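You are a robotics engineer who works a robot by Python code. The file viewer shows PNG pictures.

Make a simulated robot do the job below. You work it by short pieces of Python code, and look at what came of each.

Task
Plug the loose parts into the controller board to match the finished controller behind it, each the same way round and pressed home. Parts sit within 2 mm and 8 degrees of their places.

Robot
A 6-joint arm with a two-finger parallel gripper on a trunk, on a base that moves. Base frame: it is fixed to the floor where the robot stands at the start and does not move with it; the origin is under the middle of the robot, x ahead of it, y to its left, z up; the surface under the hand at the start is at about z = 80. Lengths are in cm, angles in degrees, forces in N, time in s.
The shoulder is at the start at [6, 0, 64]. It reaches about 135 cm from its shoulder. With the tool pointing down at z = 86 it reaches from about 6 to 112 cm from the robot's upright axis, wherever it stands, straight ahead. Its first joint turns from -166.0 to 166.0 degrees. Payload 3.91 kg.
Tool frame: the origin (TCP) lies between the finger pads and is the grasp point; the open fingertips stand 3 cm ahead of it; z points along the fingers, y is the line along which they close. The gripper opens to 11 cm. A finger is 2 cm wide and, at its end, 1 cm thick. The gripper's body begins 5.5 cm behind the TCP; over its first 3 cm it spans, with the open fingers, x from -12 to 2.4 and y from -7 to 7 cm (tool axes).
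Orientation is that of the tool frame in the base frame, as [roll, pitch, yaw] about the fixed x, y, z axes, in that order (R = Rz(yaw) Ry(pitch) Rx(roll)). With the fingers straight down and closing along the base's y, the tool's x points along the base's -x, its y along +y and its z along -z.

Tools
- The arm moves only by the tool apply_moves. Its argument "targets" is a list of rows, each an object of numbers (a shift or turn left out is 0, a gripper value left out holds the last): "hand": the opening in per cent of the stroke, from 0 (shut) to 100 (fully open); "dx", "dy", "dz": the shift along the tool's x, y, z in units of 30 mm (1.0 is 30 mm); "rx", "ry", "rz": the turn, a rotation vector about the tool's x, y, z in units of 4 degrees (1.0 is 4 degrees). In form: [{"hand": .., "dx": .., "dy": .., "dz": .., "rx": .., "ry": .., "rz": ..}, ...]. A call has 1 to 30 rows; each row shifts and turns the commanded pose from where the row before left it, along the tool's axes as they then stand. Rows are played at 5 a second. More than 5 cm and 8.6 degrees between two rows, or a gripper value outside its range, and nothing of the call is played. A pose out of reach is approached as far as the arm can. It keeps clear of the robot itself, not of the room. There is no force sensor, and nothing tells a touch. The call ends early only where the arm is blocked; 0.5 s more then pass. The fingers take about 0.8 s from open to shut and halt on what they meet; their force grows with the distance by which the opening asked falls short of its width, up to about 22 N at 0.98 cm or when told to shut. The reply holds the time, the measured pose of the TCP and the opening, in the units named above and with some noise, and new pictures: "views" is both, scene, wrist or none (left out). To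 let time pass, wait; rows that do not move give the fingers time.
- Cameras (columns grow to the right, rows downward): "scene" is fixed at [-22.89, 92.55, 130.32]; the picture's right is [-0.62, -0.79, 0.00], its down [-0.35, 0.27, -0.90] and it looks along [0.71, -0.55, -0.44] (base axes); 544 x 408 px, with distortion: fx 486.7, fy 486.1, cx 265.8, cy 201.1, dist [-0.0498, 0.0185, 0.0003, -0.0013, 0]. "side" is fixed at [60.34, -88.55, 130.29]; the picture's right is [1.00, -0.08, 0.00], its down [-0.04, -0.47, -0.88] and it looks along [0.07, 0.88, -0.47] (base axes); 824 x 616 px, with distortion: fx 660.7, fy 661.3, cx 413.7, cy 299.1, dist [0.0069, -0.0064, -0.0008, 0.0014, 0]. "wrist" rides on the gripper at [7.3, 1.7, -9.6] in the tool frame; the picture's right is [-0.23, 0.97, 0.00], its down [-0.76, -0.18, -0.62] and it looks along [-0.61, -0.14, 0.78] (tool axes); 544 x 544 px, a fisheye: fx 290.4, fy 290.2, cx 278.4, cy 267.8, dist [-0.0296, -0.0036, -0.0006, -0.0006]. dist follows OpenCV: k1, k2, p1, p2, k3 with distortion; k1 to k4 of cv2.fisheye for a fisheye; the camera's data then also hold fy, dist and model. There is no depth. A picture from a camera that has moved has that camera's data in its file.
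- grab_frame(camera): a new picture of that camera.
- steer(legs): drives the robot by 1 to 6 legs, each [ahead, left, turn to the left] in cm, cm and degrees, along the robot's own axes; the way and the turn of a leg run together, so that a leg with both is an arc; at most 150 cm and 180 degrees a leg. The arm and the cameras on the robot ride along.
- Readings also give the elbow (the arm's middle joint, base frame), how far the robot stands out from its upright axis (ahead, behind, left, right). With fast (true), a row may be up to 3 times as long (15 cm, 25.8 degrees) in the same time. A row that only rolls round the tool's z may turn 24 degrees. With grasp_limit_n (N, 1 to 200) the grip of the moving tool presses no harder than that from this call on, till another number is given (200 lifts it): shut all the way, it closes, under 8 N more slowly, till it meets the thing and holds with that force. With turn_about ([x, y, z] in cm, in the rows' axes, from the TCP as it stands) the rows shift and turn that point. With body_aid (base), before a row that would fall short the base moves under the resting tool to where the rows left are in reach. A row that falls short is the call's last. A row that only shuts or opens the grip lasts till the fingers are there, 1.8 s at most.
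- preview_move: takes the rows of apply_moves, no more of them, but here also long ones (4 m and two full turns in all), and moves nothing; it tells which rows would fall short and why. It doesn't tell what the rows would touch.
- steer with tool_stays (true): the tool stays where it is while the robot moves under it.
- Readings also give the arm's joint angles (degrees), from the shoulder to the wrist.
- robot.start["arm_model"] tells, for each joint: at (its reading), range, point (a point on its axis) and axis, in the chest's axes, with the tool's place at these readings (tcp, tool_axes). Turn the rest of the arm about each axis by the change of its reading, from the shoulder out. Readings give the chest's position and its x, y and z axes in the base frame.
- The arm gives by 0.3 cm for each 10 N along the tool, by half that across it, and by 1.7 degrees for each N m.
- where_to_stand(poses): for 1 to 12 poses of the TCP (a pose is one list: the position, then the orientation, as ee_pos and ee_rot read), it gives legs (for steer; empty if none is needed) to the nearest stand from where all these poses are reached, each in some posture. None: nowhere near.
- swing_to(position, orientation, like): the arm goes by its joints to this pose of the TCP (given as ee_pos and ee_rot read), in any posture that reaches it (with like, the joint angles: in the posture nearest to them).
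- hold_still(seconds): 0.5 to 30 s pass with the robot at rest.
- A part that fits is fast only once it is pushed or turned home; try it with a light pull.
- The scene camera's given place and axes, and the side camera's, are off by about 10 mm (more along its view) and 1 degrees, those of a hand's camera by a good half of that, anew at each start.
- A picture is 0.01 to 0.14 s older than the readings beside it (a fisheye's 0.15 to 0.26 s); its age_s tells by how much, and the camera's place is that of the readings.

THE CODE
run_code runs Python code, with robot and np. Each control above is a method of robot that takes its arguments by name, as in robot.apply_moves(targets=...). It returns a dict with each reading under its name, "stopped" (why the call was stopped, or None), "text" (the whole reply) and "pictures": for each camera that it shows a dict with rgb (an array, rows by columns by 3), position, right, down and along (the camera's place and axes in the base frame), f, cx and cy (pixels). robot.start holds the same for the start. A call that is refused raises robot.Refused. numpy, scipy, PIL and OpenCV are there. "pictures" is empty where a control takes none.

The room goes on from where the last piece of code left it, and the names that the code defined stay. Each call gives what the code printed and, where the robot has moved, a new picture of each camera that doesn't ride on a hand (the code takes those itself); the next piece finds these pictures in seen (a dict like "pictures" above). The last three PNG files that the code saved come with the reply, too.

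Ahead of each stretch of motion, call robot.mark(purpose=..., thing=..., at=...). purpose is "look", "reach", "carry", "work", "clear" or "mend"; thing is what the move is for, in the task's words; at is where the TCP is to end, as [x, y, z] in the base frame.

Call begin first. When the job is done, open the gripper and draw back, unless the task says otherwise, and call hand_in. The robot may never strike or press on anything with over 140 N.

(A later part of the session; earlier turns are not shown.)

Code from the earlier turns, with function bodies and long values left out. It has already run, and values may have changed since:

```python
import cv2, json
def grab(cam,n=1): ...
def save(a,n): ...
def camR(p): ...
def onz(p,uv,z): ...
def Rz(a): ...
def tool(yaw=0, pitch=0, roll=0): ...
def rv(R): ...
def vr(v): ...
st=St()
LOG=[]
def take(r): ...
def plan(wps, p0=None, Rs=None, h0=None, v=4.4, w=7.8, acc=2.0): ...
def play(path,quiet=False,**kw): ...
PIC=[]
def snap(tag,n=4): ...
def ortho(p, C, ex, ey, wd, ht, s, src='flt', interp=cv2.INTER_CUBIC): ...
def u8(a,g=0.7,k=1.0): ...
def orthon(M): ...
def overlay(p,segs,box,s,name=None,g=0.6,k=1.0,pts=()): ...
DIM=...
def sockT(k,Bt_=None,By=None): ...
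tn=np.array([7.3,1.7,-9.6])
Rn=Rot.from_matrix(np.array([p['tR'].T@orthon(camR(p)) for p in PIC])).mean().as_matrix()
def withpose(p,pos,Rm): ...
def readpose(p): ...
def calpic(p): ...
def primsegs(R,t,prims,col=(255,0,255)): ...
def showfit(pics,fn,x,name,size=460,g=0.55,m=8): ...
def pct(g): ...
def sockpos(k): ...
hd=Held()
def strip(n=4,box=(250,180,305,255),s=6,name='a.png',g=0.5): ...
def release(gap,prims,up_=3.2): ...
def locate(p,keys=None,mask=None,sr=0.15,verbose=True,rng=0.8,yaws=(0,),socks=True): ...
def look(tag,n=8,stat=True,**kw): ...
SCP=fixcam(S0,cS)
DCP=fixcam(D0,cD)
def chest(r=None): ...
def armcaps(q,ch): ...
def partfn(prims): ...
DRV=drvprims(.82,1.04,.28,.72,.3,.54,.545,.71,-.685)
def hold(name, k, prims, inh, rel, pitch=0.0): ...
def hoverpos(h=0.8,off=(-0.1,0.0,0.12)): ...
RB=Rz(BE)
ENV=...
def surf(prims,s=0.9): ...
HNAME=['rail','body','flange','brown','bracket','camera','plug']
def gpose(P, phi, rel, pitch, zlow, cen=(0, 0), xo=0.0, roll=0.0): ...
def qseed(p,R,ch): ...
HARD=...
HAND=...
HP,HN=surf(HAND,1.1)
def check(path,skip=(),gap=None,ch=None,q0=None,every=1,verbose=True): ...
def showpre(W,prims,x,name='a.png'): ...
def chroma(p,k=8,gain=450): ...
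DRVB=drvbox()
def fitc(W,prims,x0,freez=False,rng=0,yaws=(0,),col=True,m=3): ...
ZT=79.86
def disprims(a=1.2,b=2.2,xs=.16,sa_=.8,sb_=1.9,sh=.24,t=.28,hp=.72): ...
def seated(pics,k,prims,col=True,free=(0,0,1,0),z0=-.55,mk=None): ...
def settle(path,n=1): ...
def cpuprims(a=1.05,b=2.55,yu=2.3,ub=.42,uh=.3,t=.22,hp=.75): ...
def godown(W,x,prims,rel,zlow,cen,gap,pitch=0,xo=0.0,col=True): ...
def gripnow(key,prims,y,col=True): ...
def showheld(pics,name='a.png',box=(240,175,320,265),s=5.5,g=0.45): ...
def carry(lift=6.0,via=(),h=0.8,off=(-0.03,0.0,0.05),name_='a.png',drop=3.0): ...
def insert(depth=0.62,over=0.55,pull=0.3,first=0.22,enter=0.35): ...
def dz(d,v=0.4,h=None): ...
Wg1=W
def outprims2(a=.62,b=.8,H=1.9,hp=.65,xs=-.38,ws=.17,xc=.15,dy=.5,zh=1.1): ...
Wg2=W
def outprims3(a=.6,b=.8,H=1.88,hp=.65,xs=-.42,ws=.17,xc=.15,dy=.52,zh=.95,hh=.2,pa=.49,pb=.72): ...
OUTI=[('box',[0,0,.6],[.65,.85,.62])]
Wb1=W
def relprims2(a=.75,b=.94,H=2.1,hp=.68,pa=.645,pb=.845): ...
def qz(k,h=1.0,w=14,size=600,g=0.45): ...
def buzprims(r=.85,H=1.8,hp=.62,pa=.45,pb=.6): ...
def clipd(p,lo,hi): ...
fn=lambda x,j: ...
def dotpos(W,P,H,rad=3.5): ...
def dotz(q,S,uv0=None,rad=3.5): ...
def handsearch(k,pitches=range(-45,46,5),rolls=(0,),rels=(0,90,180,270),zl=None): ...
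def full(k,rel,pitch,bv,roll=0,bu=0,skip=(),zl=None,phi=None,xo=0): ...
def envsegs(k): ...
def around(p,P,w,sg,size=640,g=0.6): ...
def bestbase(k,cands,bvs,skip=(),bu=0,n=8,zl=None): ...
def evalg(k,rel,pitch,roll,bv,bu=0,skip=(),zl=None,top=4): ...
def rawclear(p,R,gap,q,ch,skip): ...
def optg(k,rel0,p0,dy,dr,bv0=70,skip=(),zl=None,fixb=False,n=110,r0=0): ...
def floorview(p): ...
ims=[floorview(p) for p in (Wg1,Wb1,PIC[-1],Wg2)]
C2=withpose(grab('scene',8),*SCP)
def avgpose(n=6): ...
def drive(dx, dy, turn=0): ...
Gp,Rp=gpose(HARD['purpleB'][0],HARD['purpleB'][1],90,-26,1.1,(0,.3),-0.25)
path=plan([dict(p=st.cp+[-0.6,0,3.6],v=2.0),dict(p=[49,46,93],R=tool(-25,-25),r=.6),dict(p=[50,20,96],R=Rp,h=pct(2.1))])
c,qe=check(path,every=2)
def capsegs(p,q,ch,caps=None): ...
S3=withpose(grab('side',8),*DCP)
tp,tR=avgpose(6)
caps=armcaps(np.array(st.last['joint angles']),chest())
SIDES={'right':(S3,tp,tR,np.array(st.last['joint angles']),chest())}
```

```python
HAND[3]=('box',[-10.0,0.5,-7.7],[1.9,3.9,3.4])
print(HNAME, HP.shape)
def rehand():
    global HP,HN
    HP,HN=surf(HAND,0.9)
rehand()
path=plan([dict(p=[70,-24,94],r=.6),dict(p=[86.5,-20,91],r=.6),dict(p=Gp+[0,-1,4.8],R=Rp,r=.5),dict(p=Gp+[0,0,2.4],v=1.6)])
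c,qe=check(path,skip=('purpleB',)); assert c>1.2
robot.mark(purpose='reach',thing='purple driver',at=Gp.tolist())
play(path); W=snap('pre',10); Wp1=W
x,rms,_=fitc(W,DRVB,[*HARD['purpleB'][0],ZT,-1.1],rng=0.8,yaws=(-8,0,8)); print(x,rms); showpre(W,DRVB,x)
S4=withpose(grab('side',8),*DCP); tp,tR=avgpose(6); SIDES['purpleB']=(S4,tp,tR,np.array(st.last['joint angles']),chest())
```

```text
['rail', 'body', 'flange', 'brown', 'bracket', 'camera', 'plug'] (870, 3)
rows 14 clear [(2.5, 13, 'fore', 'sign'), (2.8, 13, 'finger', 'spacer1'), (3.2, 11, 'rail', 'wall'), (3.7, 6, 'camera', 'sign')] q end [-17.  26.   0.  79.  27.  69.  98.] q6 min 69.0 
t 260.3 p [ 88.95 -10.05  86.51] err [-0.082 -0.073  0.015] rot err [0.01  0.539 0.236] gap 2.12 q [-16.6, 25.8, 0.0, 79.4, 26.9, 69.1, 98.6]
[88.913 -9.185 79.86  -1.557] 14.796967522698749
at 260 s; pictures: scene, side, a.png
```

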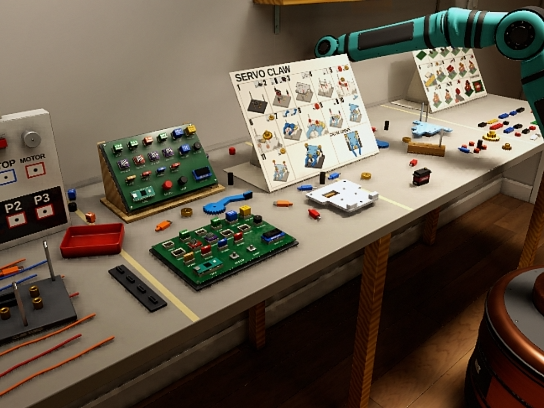

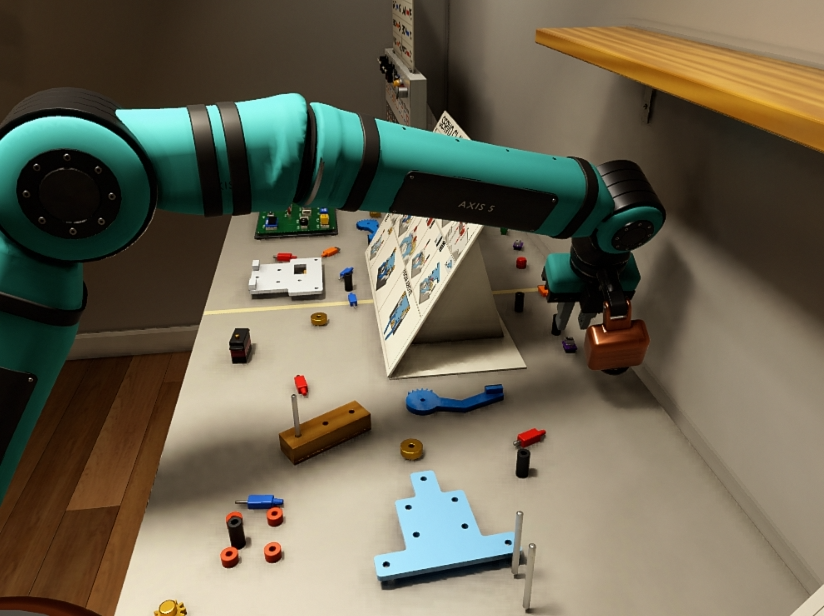

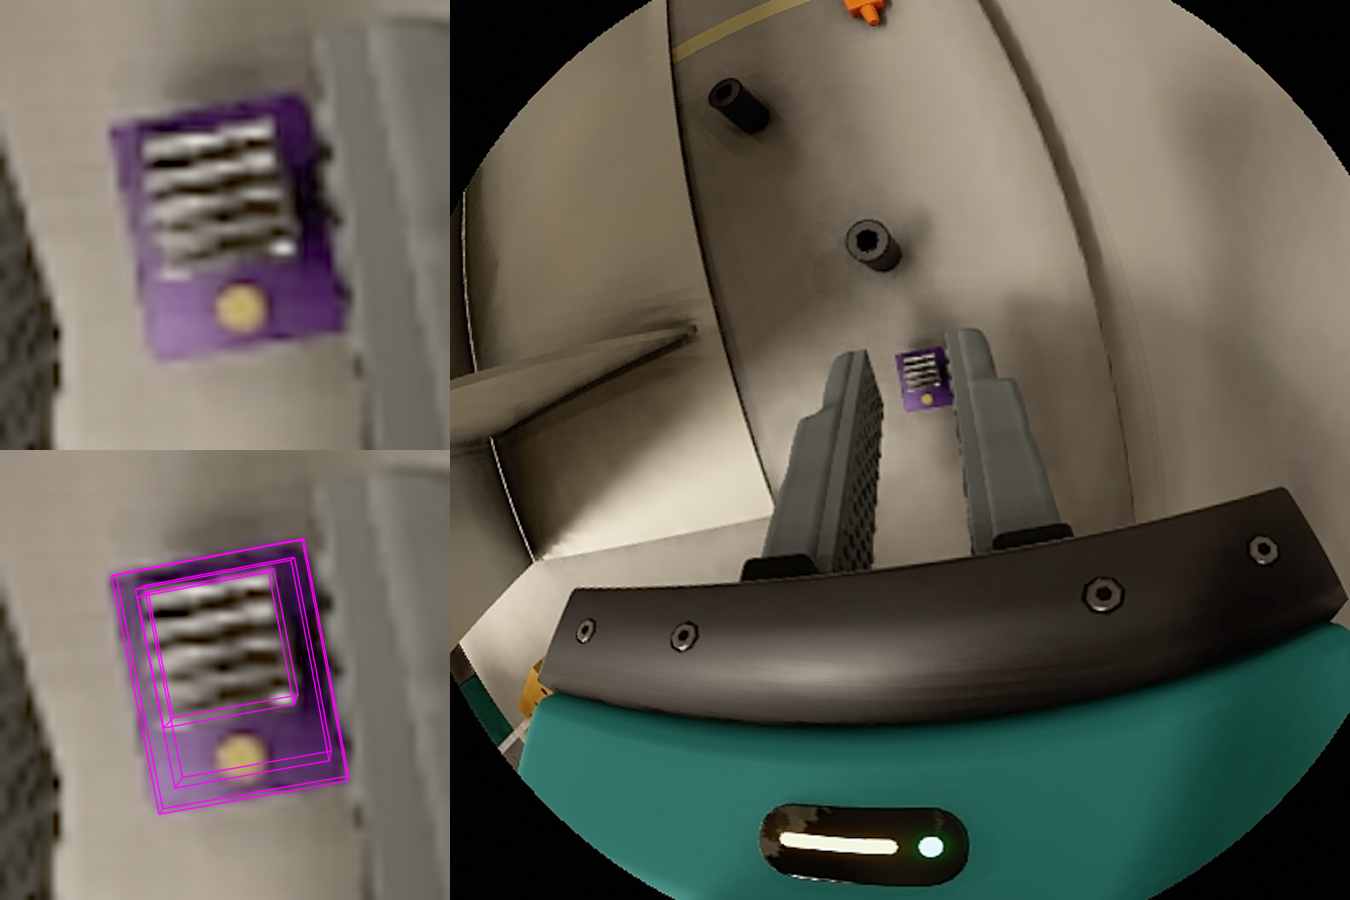

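```python
W,y,inh=godown(W,x,DRVB,90,1.12,(0,.3),2.1,pitch=-26,xo=-0.25); Wp2=W
def lowcorner(W,y):
    tp,tR=readpose(W); c=np.array([tp+tR@[s,0,3] for s in(-1,1)]); return (c-y[:3])@Rz(y[3])
print(lowcorner(W,y))
S4=withpose(grab('side',8),*DCP); tp,tR=avgpose(6); SIDES['purpleB2']=(S4,tp,tR,np.array(st.last['joint angles']),chest())
```

```text
at [88.996 -9.263 79.86  -0.419] 13.2 in tool [-1.015 -0.051  4.445] with free z [-0.812 -0.012  4.08 ] yaw err [ 0.152  0.525 -1.067] read-cmd [ 0.128 -0.359  0.195]
[[ 0.051 -0.624  1.303]
 [ 0.093  1.17   2.185]]
at 262 s; pictures: scene, side, a.png
```

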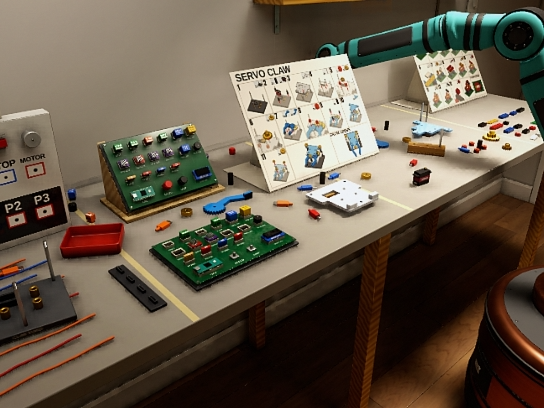

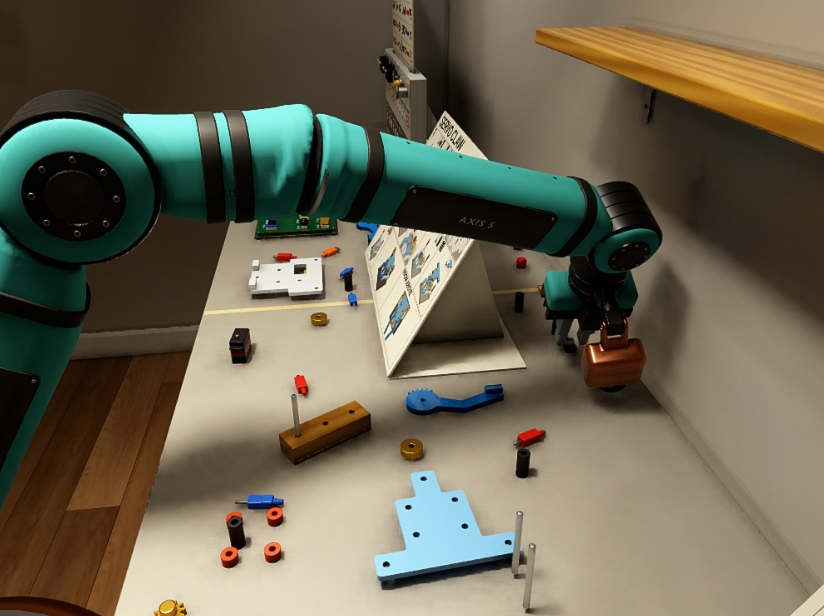

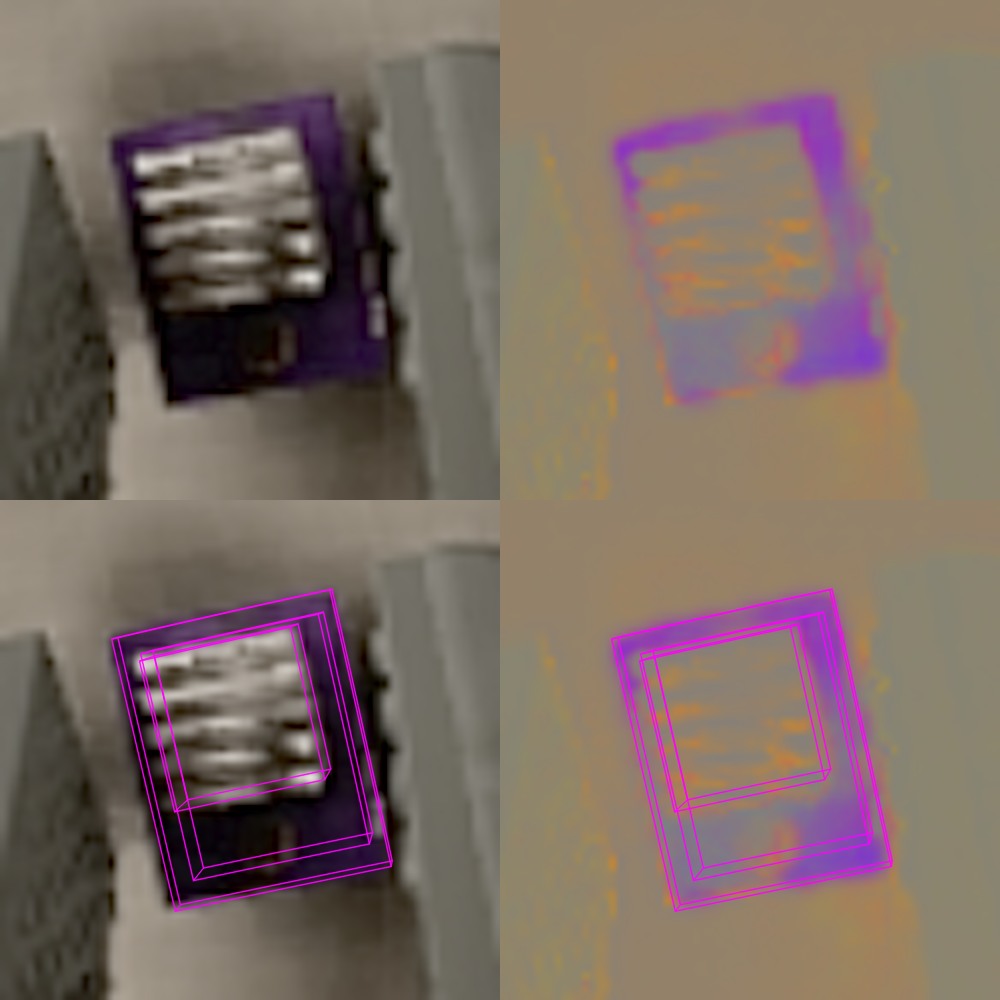

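```python
play(settle(plan([dict(p=st.cp+[-0.03,0.17,-0.13],v=0.3)],acc=1)),quiet=True)
W=snap('at',12); y,rms,_=fitc(W,DRVB,y,rng=0.2); tp,tR=readpose(W); print(y,rms,tR.T@(y[:3]-tp),tp-st.cp); print(lowcorner(W,y)); Wp3=W
yl,rms,_=fitc(W,DRV,y,col=False); print(yl,rms)
save(np.hstack([showfit([calpic(W)],partfn(DRVB),y,None,size=500,m=12),showfit([calpic(W)],partfn(DRVB),yl,None,size=500,m=12)]),'a.png')
```

```text
[89.015 -9.144 79.86  -1.553] 12.983619450513379 [-1.01   0.053  4.315] [ 0.077 -0.352  0.207]
[[-0.04  -0.57   1.186]
 [-0.034  1.226  2.066]]
[88.974 -9.143 79.86  -2.53 ] 20.934804144625335
at 262 s; pictures: scene, side, a.png
```

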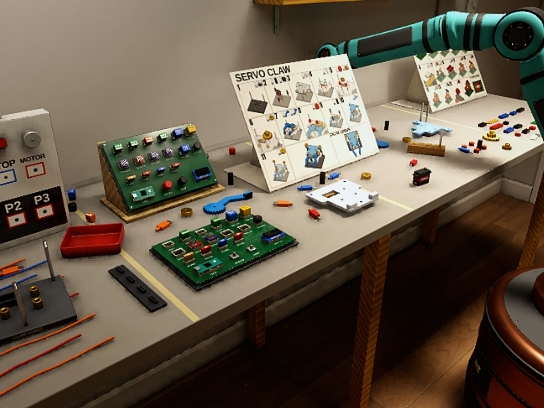

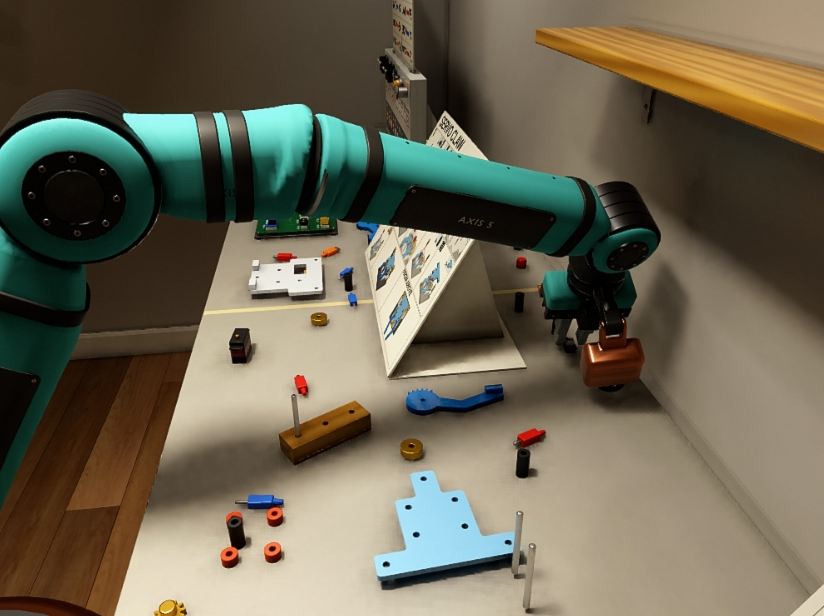

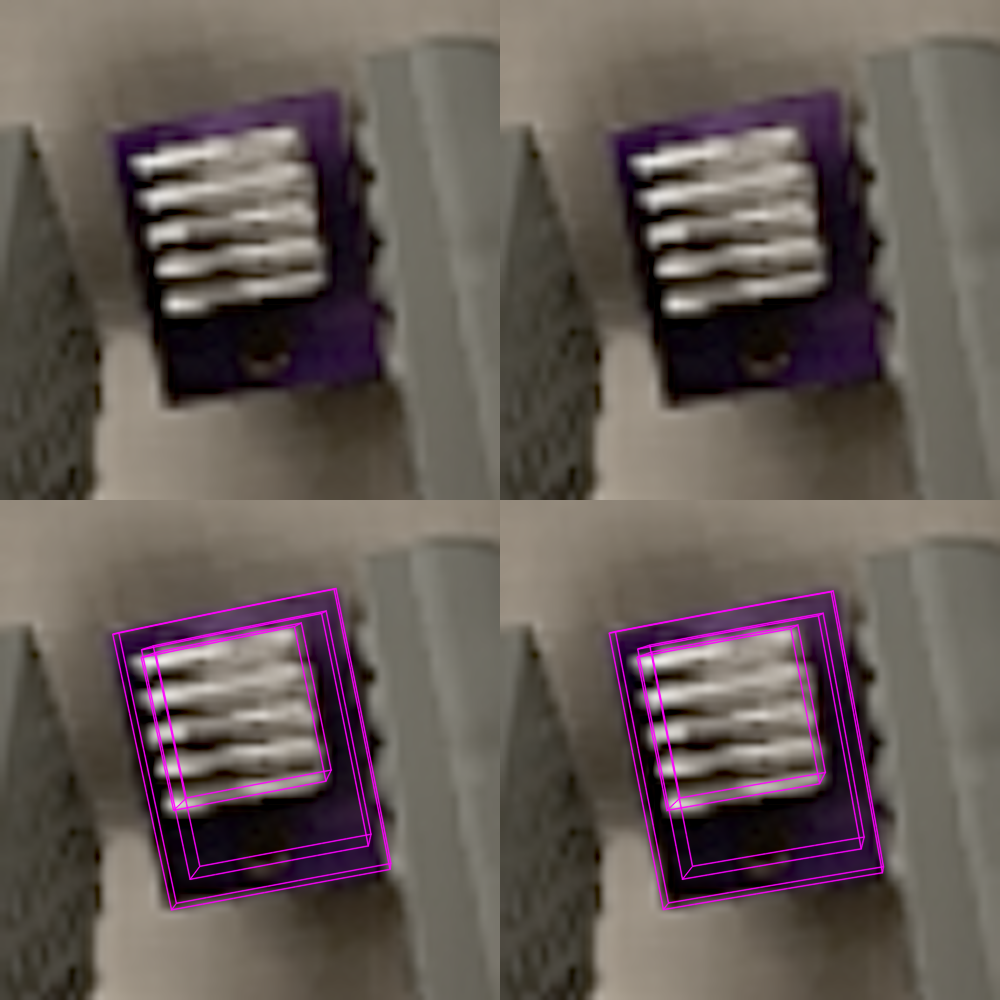

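```python
play(settle(plan([dict(p=st.cp+[0.01,0.18,-0.03],v=0.3)],acc=1)),quiet=True)
W=snap('at',12); y,rms,_=fitc(W,DRVB,y,rng=0.3); tp,tR=readpose(W); print(y,rms,tR.T@(y[:3]-tp),tp-st.cp); print(lowcorner(W,y)); Wp4=W
```

```text
[88.905 -9.21  79.86  -2.359] 15.381757815510033 [-1.336  0.055  4.214] [-0.04  -0.264  0.289]
[[-0.04  -0.234  1.238]
 [-0.06   1.561  2.119]]
at 263 s; pictures: scene, side
```

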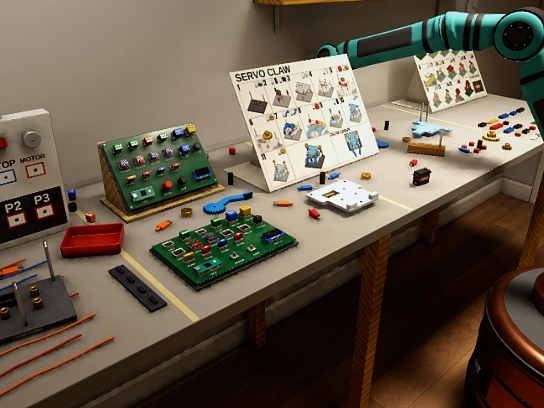

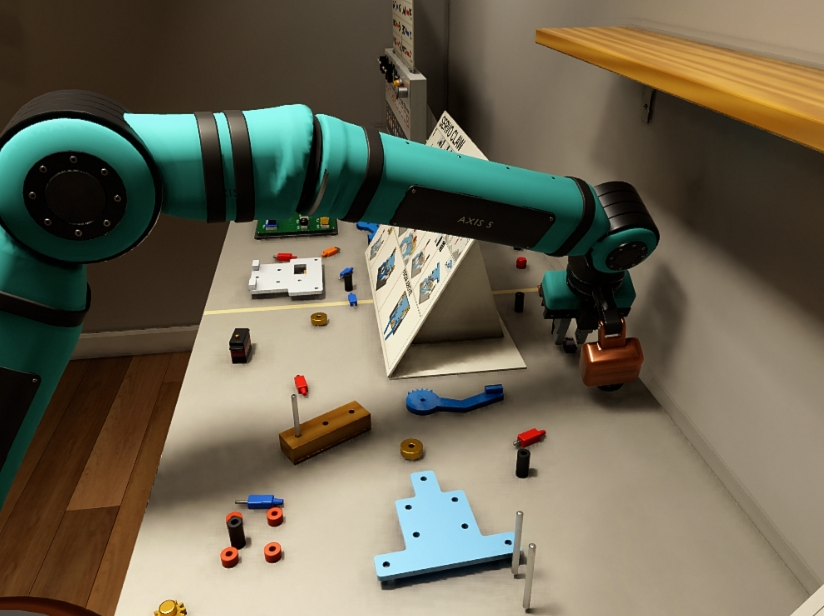

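```python
inh2=gripnow('purpleB',DRVB,y); W=PIC[-1]; Wp5=W
y2,rms,_=fitc(W,DRVB,y); print(lowcorner(W,y2))
save(np.hstack([showfit([calpic(Wp4)],partfn(DRVB),y,None,size=500,m=12),showfit([calpic(W)],partfn(DRVB),y2,None,size=500,m=12)]),'a.png')
```

```text
t 263.6 p [88.98 -9.98 84.33] err [ 0.068 -0.376  0.388] rot err [0.013 0.449 0.076] gap 1.01 q [-16.8, 26.2, 0.0, 81.3, 27.2, 66.8, 98.1]
gripped [88.658 -9.195 79.86  -2.079] in tool [-1.337 -0.213  4.261] yaw 0.27988828294738965 [-0.02  -0.265  0.331]
[[ 0.227 -0.248  1.279]
 [ 0.217  1.549  2.156]]
at 264 s; pictures: scene, side, a.png
```

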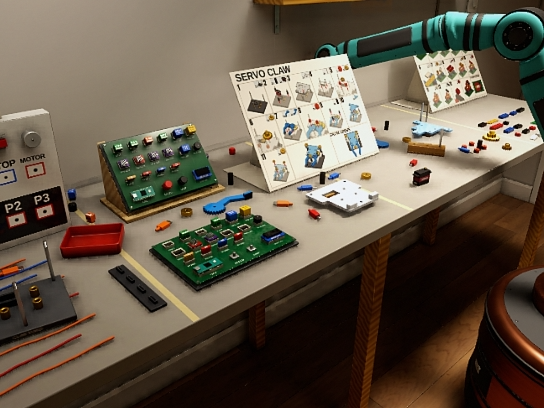

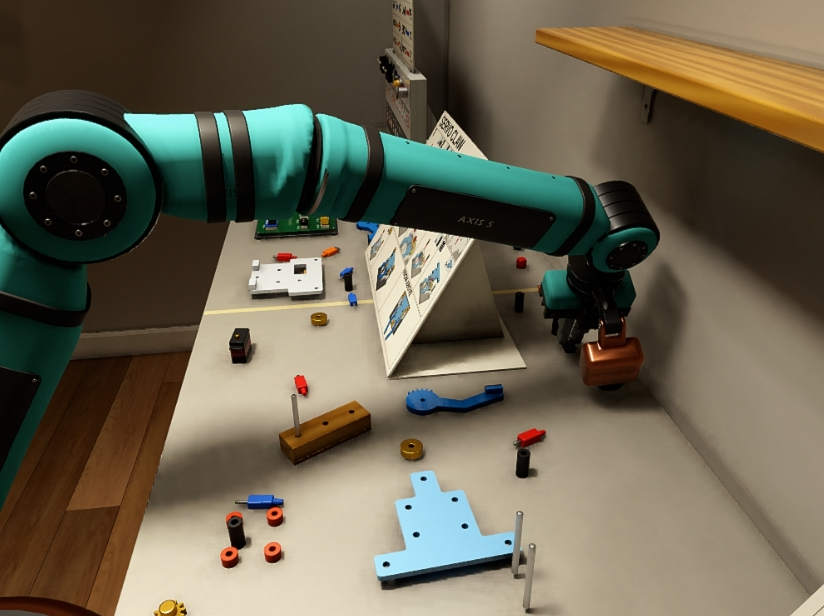

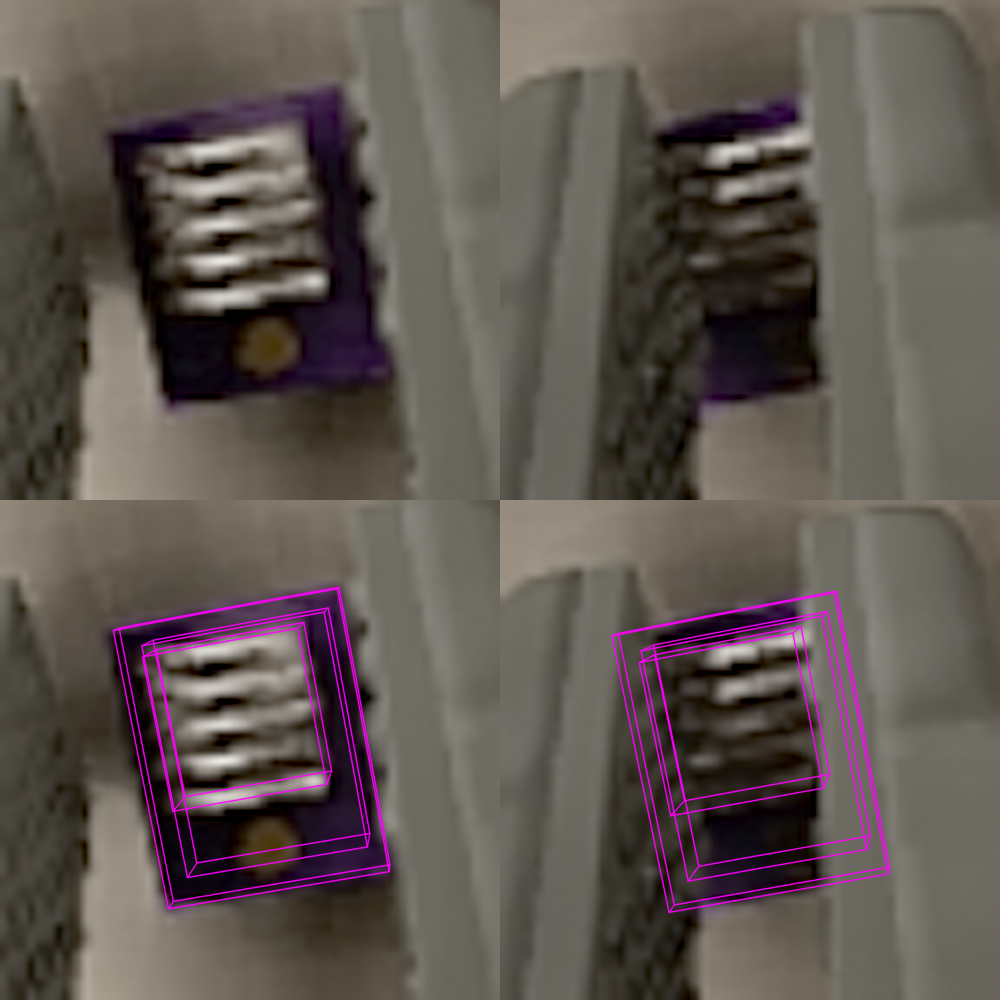

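```python
S3=SIDES['right'][0]
for uv in [(5,365),(185,352),(5,600),(120,600)]: print(uv,onz(S3,np.array(uv,float),0))
sg=[]
for v in (0,40,83):
    t=np.linspace(0,2*np.pi,25)
    for z in (0,35):
        P=RB@[0,v,0]+np.c_[30.5*np.cos(t),30.5*np.sin(t),z+0*t]; sg+=[(P[i],P[i+1],(255,255,0)) for i in range(24)]
save(overlay(S3,sg,(0,100,500,616),1.8,g=0.4),'a.png')
hold('purple driver','DRV4',DRVB,[-1.337,0,4.24],90,-26)
Rh=st.cR.copy()
out=plan([dict(p=st.cp+[0,0,1.2],v=1.2,r=0),dict(p=st.cp+[0,-1,4.5],v=2.2,r=.5),dict(p=[86,-21,92],v=3.5,r=.6),dict(p=[68,-31,96],r=.6),dict(p=[54,-58,96.5])])
check(out[2:],gap=1.0)
```

```text
(5, 365) [[-71.071 125.676   0.   ]]
(185, 352) [[ -7.63  127.816   0.   ]]
(5, 600) [[-25.787  22.47    0.   ]]
(120, 600) [[ 0.661 19.923  0.   ]]
rows 18 clear [(2.8, 0, 'fore', 'sign'), (3.3, 0, 'finger', 'spacer1'), (3.4, 4, 'wrist', 'shelf'), (3.7, 1, 'rail', 'wall')] q end [ 28.  -7.   0. 110.  23.  89.  60.] q6 min 69.0
at 264 s; pictures: a.png
```

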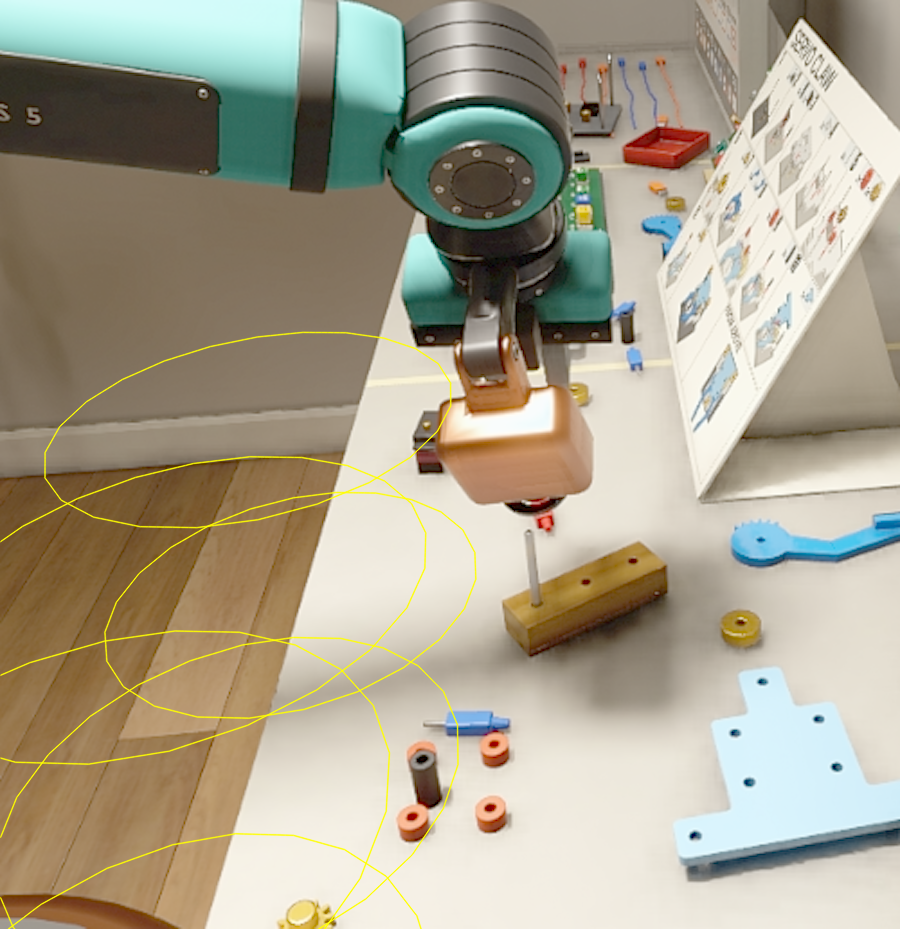

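```python
ENV['sidewall']=([(-100,0),(120,0),(120,250),(-100,250)],127,150)
H=hoverpos(0.7,(0,0,0)); robot.mark(purpose='carry',thing=hd.name,at=(H-[0,0,1.3]).tolist())
play(out); W=snap('lifted',8); S5=withpose(grab('side',8),*DCP); tp,tR=avgpose(6); SIDES['near']=(S5,tp,tR,np.array(st.last['joint angles']),chest())
print(st.last['finger_gap']); assert 0.9<st.last['finger_gap']<1.15
r=drive(-6.0,123.8)
showheld(PIC[-3:],'a.png')
```

```text
t 269.0 p [ 54.12 -58.44  96.93] err [ 0.12 -0.44  0.43] rot err [0.116 0.536 0.021] gap 1.01 q [27.9, -6.4, 0.0, 109.4, 22.8, 89.8, 60.4]
1.01
None 275.3 [-4.39, 80.24, -0.5] [47.95 64.13 96.99] [ 0.192 -0.49   0.455] [1.65, 80.14, 64.0]
at 275 s; pictures: scene, side, a.png
```

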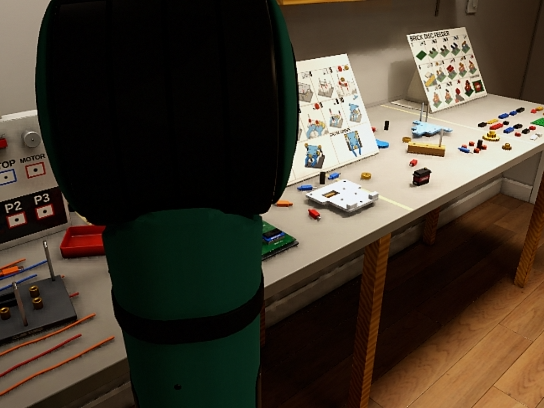

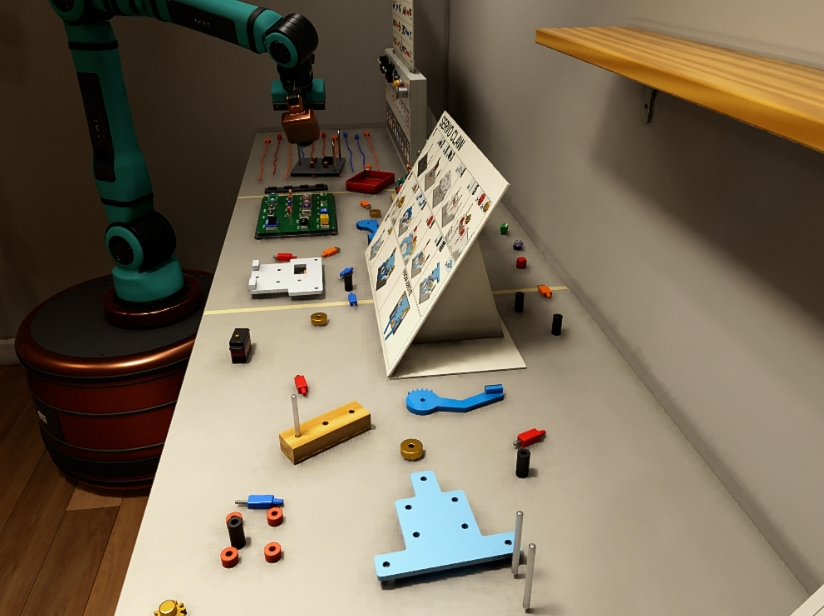

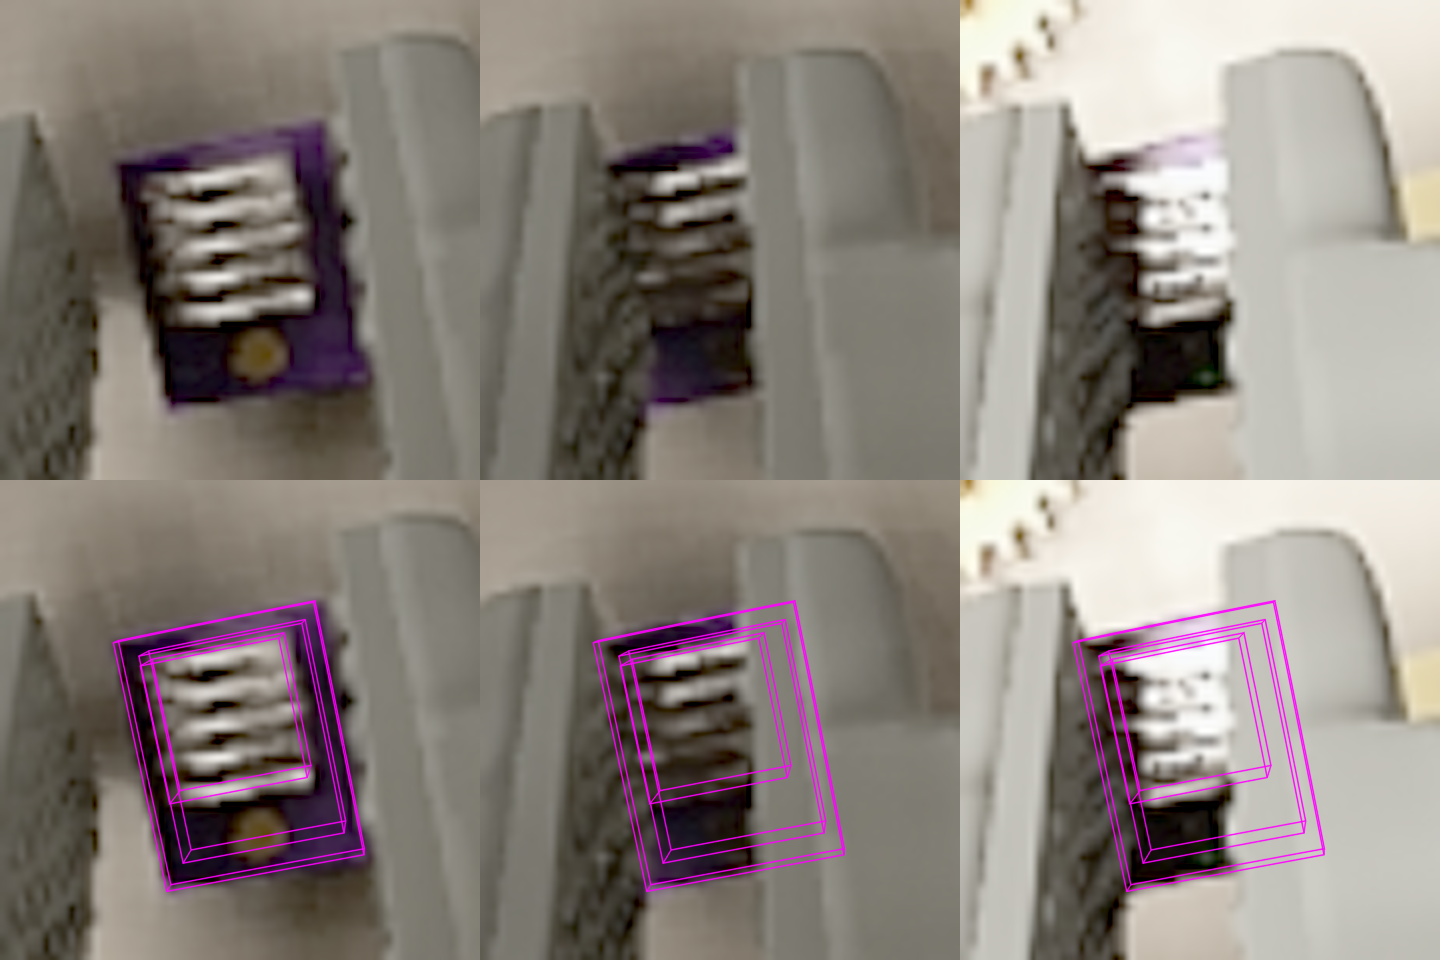

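```python
W=snap('view',8); tp,tR=locate(W,rng=2,yaws=(-1.5,0,1.5)); print(tp-st.cp,rv(tR@st.cR.T))
save(u8(cv2.resize(W['flt'],(900,900),interpolation=cv2.INTER_CUBIC)),'c.png')
```

```text
locate: too few marks
[ 0.186 -0.448  0.41 ] [ 0.074  0.584 -0.029]
at 275 s; pictures: c.png
```

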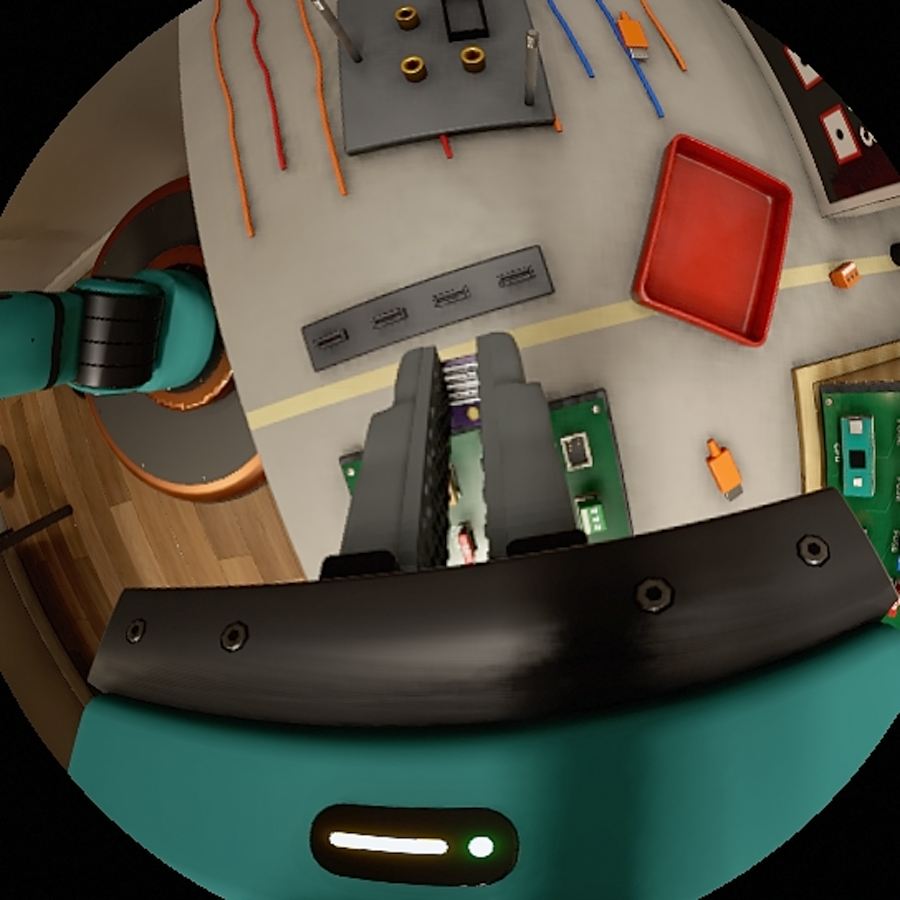

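```python
Wv1=W; q=calpic(W); sg=[]
for k in ('OUT1','OUT2'):
    R,t=sockT(k); d=DIM['OUT']; sg+=primsegs(R,t,[('box',[0,0,-.3],[d[0],d[1],.3])])
a=around(q,sockpos('OUT1'),32,sg,500); b=around(q,sockpos('OUT1'),32,[],500); save(np.hstack([a,b]),'a.png')
```

```text
at 275 s; pictures: a.png
```

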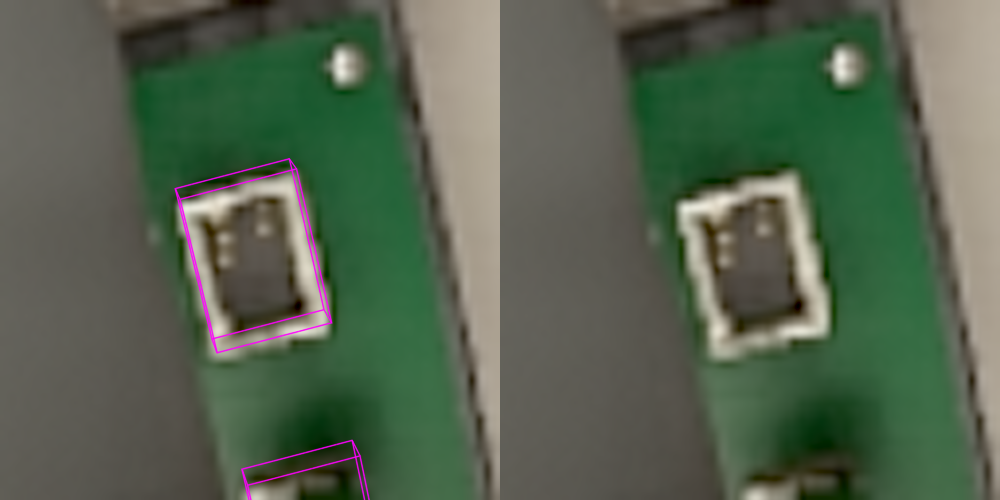

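```python
st.cp=st.cp+[0.1,-0.3,0.3]; st.cR=vr(np.array([0.03,0.35,0]))@st.cR
H=hoverpos(0.8,(0.0,0.0,0.1))
path=plan([dict(p=H+[0,1,4],R=hd.Rdes,r=.5),dict(p=H,v=1.5)]); c,_=check(path,gap=1.0); assert c>0.6
robot.mark(purpose='carry',thing=hd.name,at=(H-[0,0,1.35]).tolist())
play(settle(path)); W=look('hover',rng=1.2); showheld([Wp4,Wp5,W],'a.png')
save(u8(cv2.resize(W['flt'],(900,900),interpolation=cv2.INTER_CUBIC)),'c.png')
```

```text
rows 9 clear [(3.3, 8, 'brown', 'board'), (5.7, 8, 'brown', 'table'), (12.4, 1, 'finger', 'tray')] q end [ 41.   6.   0. 107.  18.  86.  41.] q6 min 86.0 
t 277.9 p [48.68 47.   87.01] err [ 0.073 -0.119  0.185] rot err [ 0.286  0.284 -0.118] gap 1.01 q [41.0, 6.3, 0.0, 106.3, 18.3, 86.6, 41.3]
locate hover socks 3 labels 8 coarse [-0.055  0.097] rms 0.052 tool-read [ 0.073 -0.02  -0.197] [0.027 0.077 0.263]
   plug-socket (board axes) [ 0.146 -0.152  0.667] rot [0.269 0.37  0.149] actual-cmd [ 0.184 -0.165 -0.037]
at 278 s; pictures: scene, side, a.png, c.png
```

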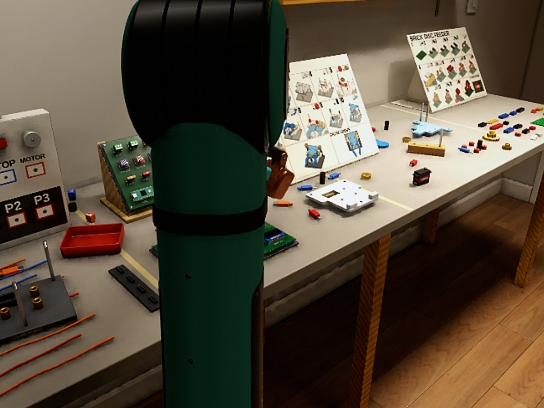

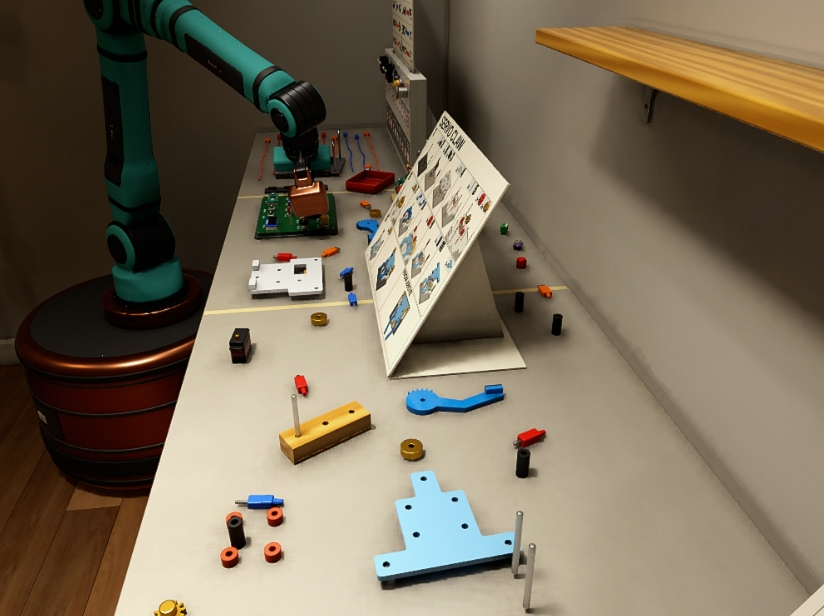

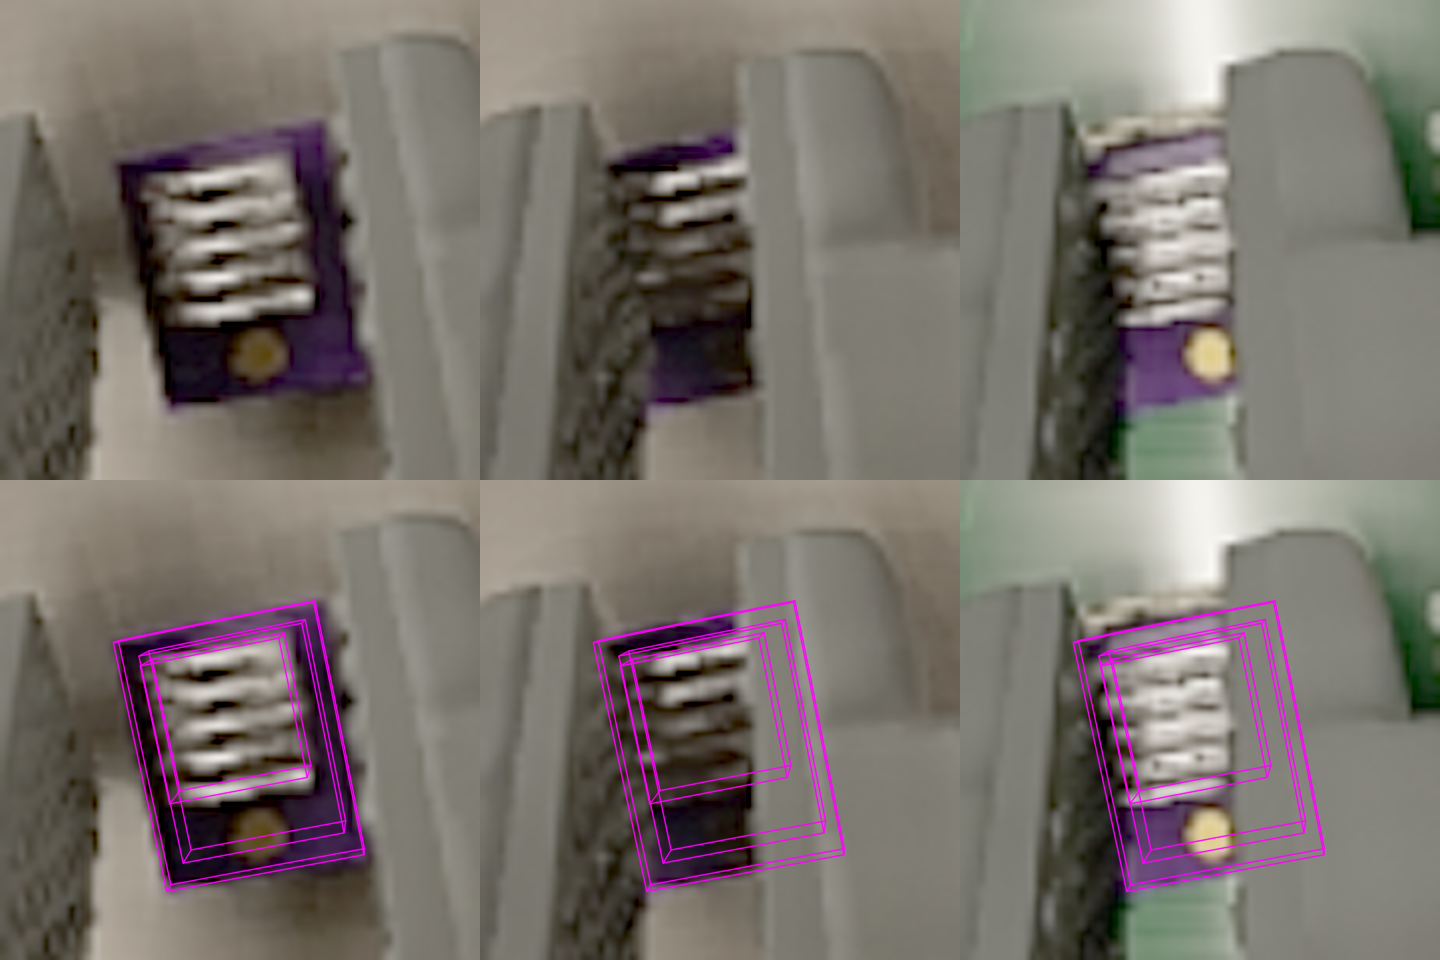

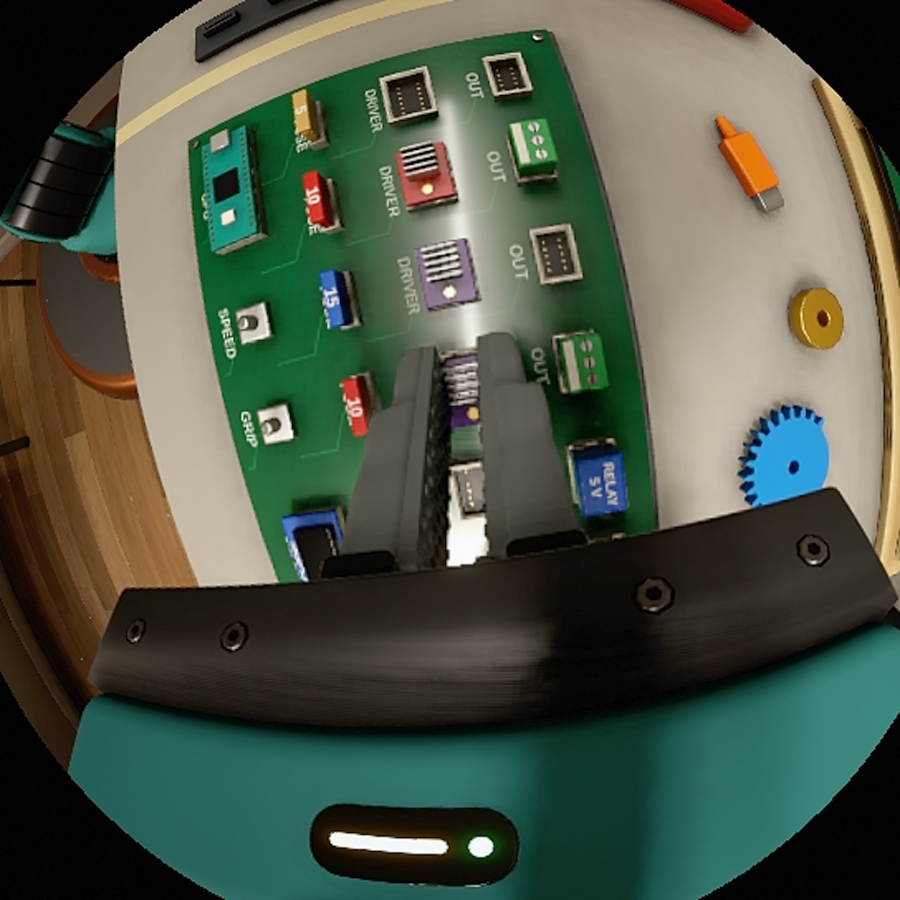

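```python
ok=insert(pull=0.27,over=0.5); print(ok)
strip(5,box=(245,198,315,273),s=4.6)
```

```text
plug-socket (board axes) [-0.041  0.037  0.211] rot [0.083 0.062 0.16 ] actual-cmd [ 0.148 -0.136 -0.047]
   plug-socket (board axes) [-0.052 -0.024 -0.224] rot [0.019 0.066 0.149] actual-cmd [ 0.106 -0.165  0.08 ]
   plug-socket (board axes) [ 0.015 -0.006 -0.739] rot [ 0.035 -0.235  0.098] actual-cmd [ 0.148 -0.145  0.334]
   plug-socket (board axes) [ 0.025 -0.001 -0.765] rot [-0.065 -0.249  0.084] actual-cmd [ 0.157 -0.131 -0.342]
pressed to -0.739 force 13 N; after pull -0.765 pull 10 N
True
at 281 s; pictures: scene, side, a.png
```

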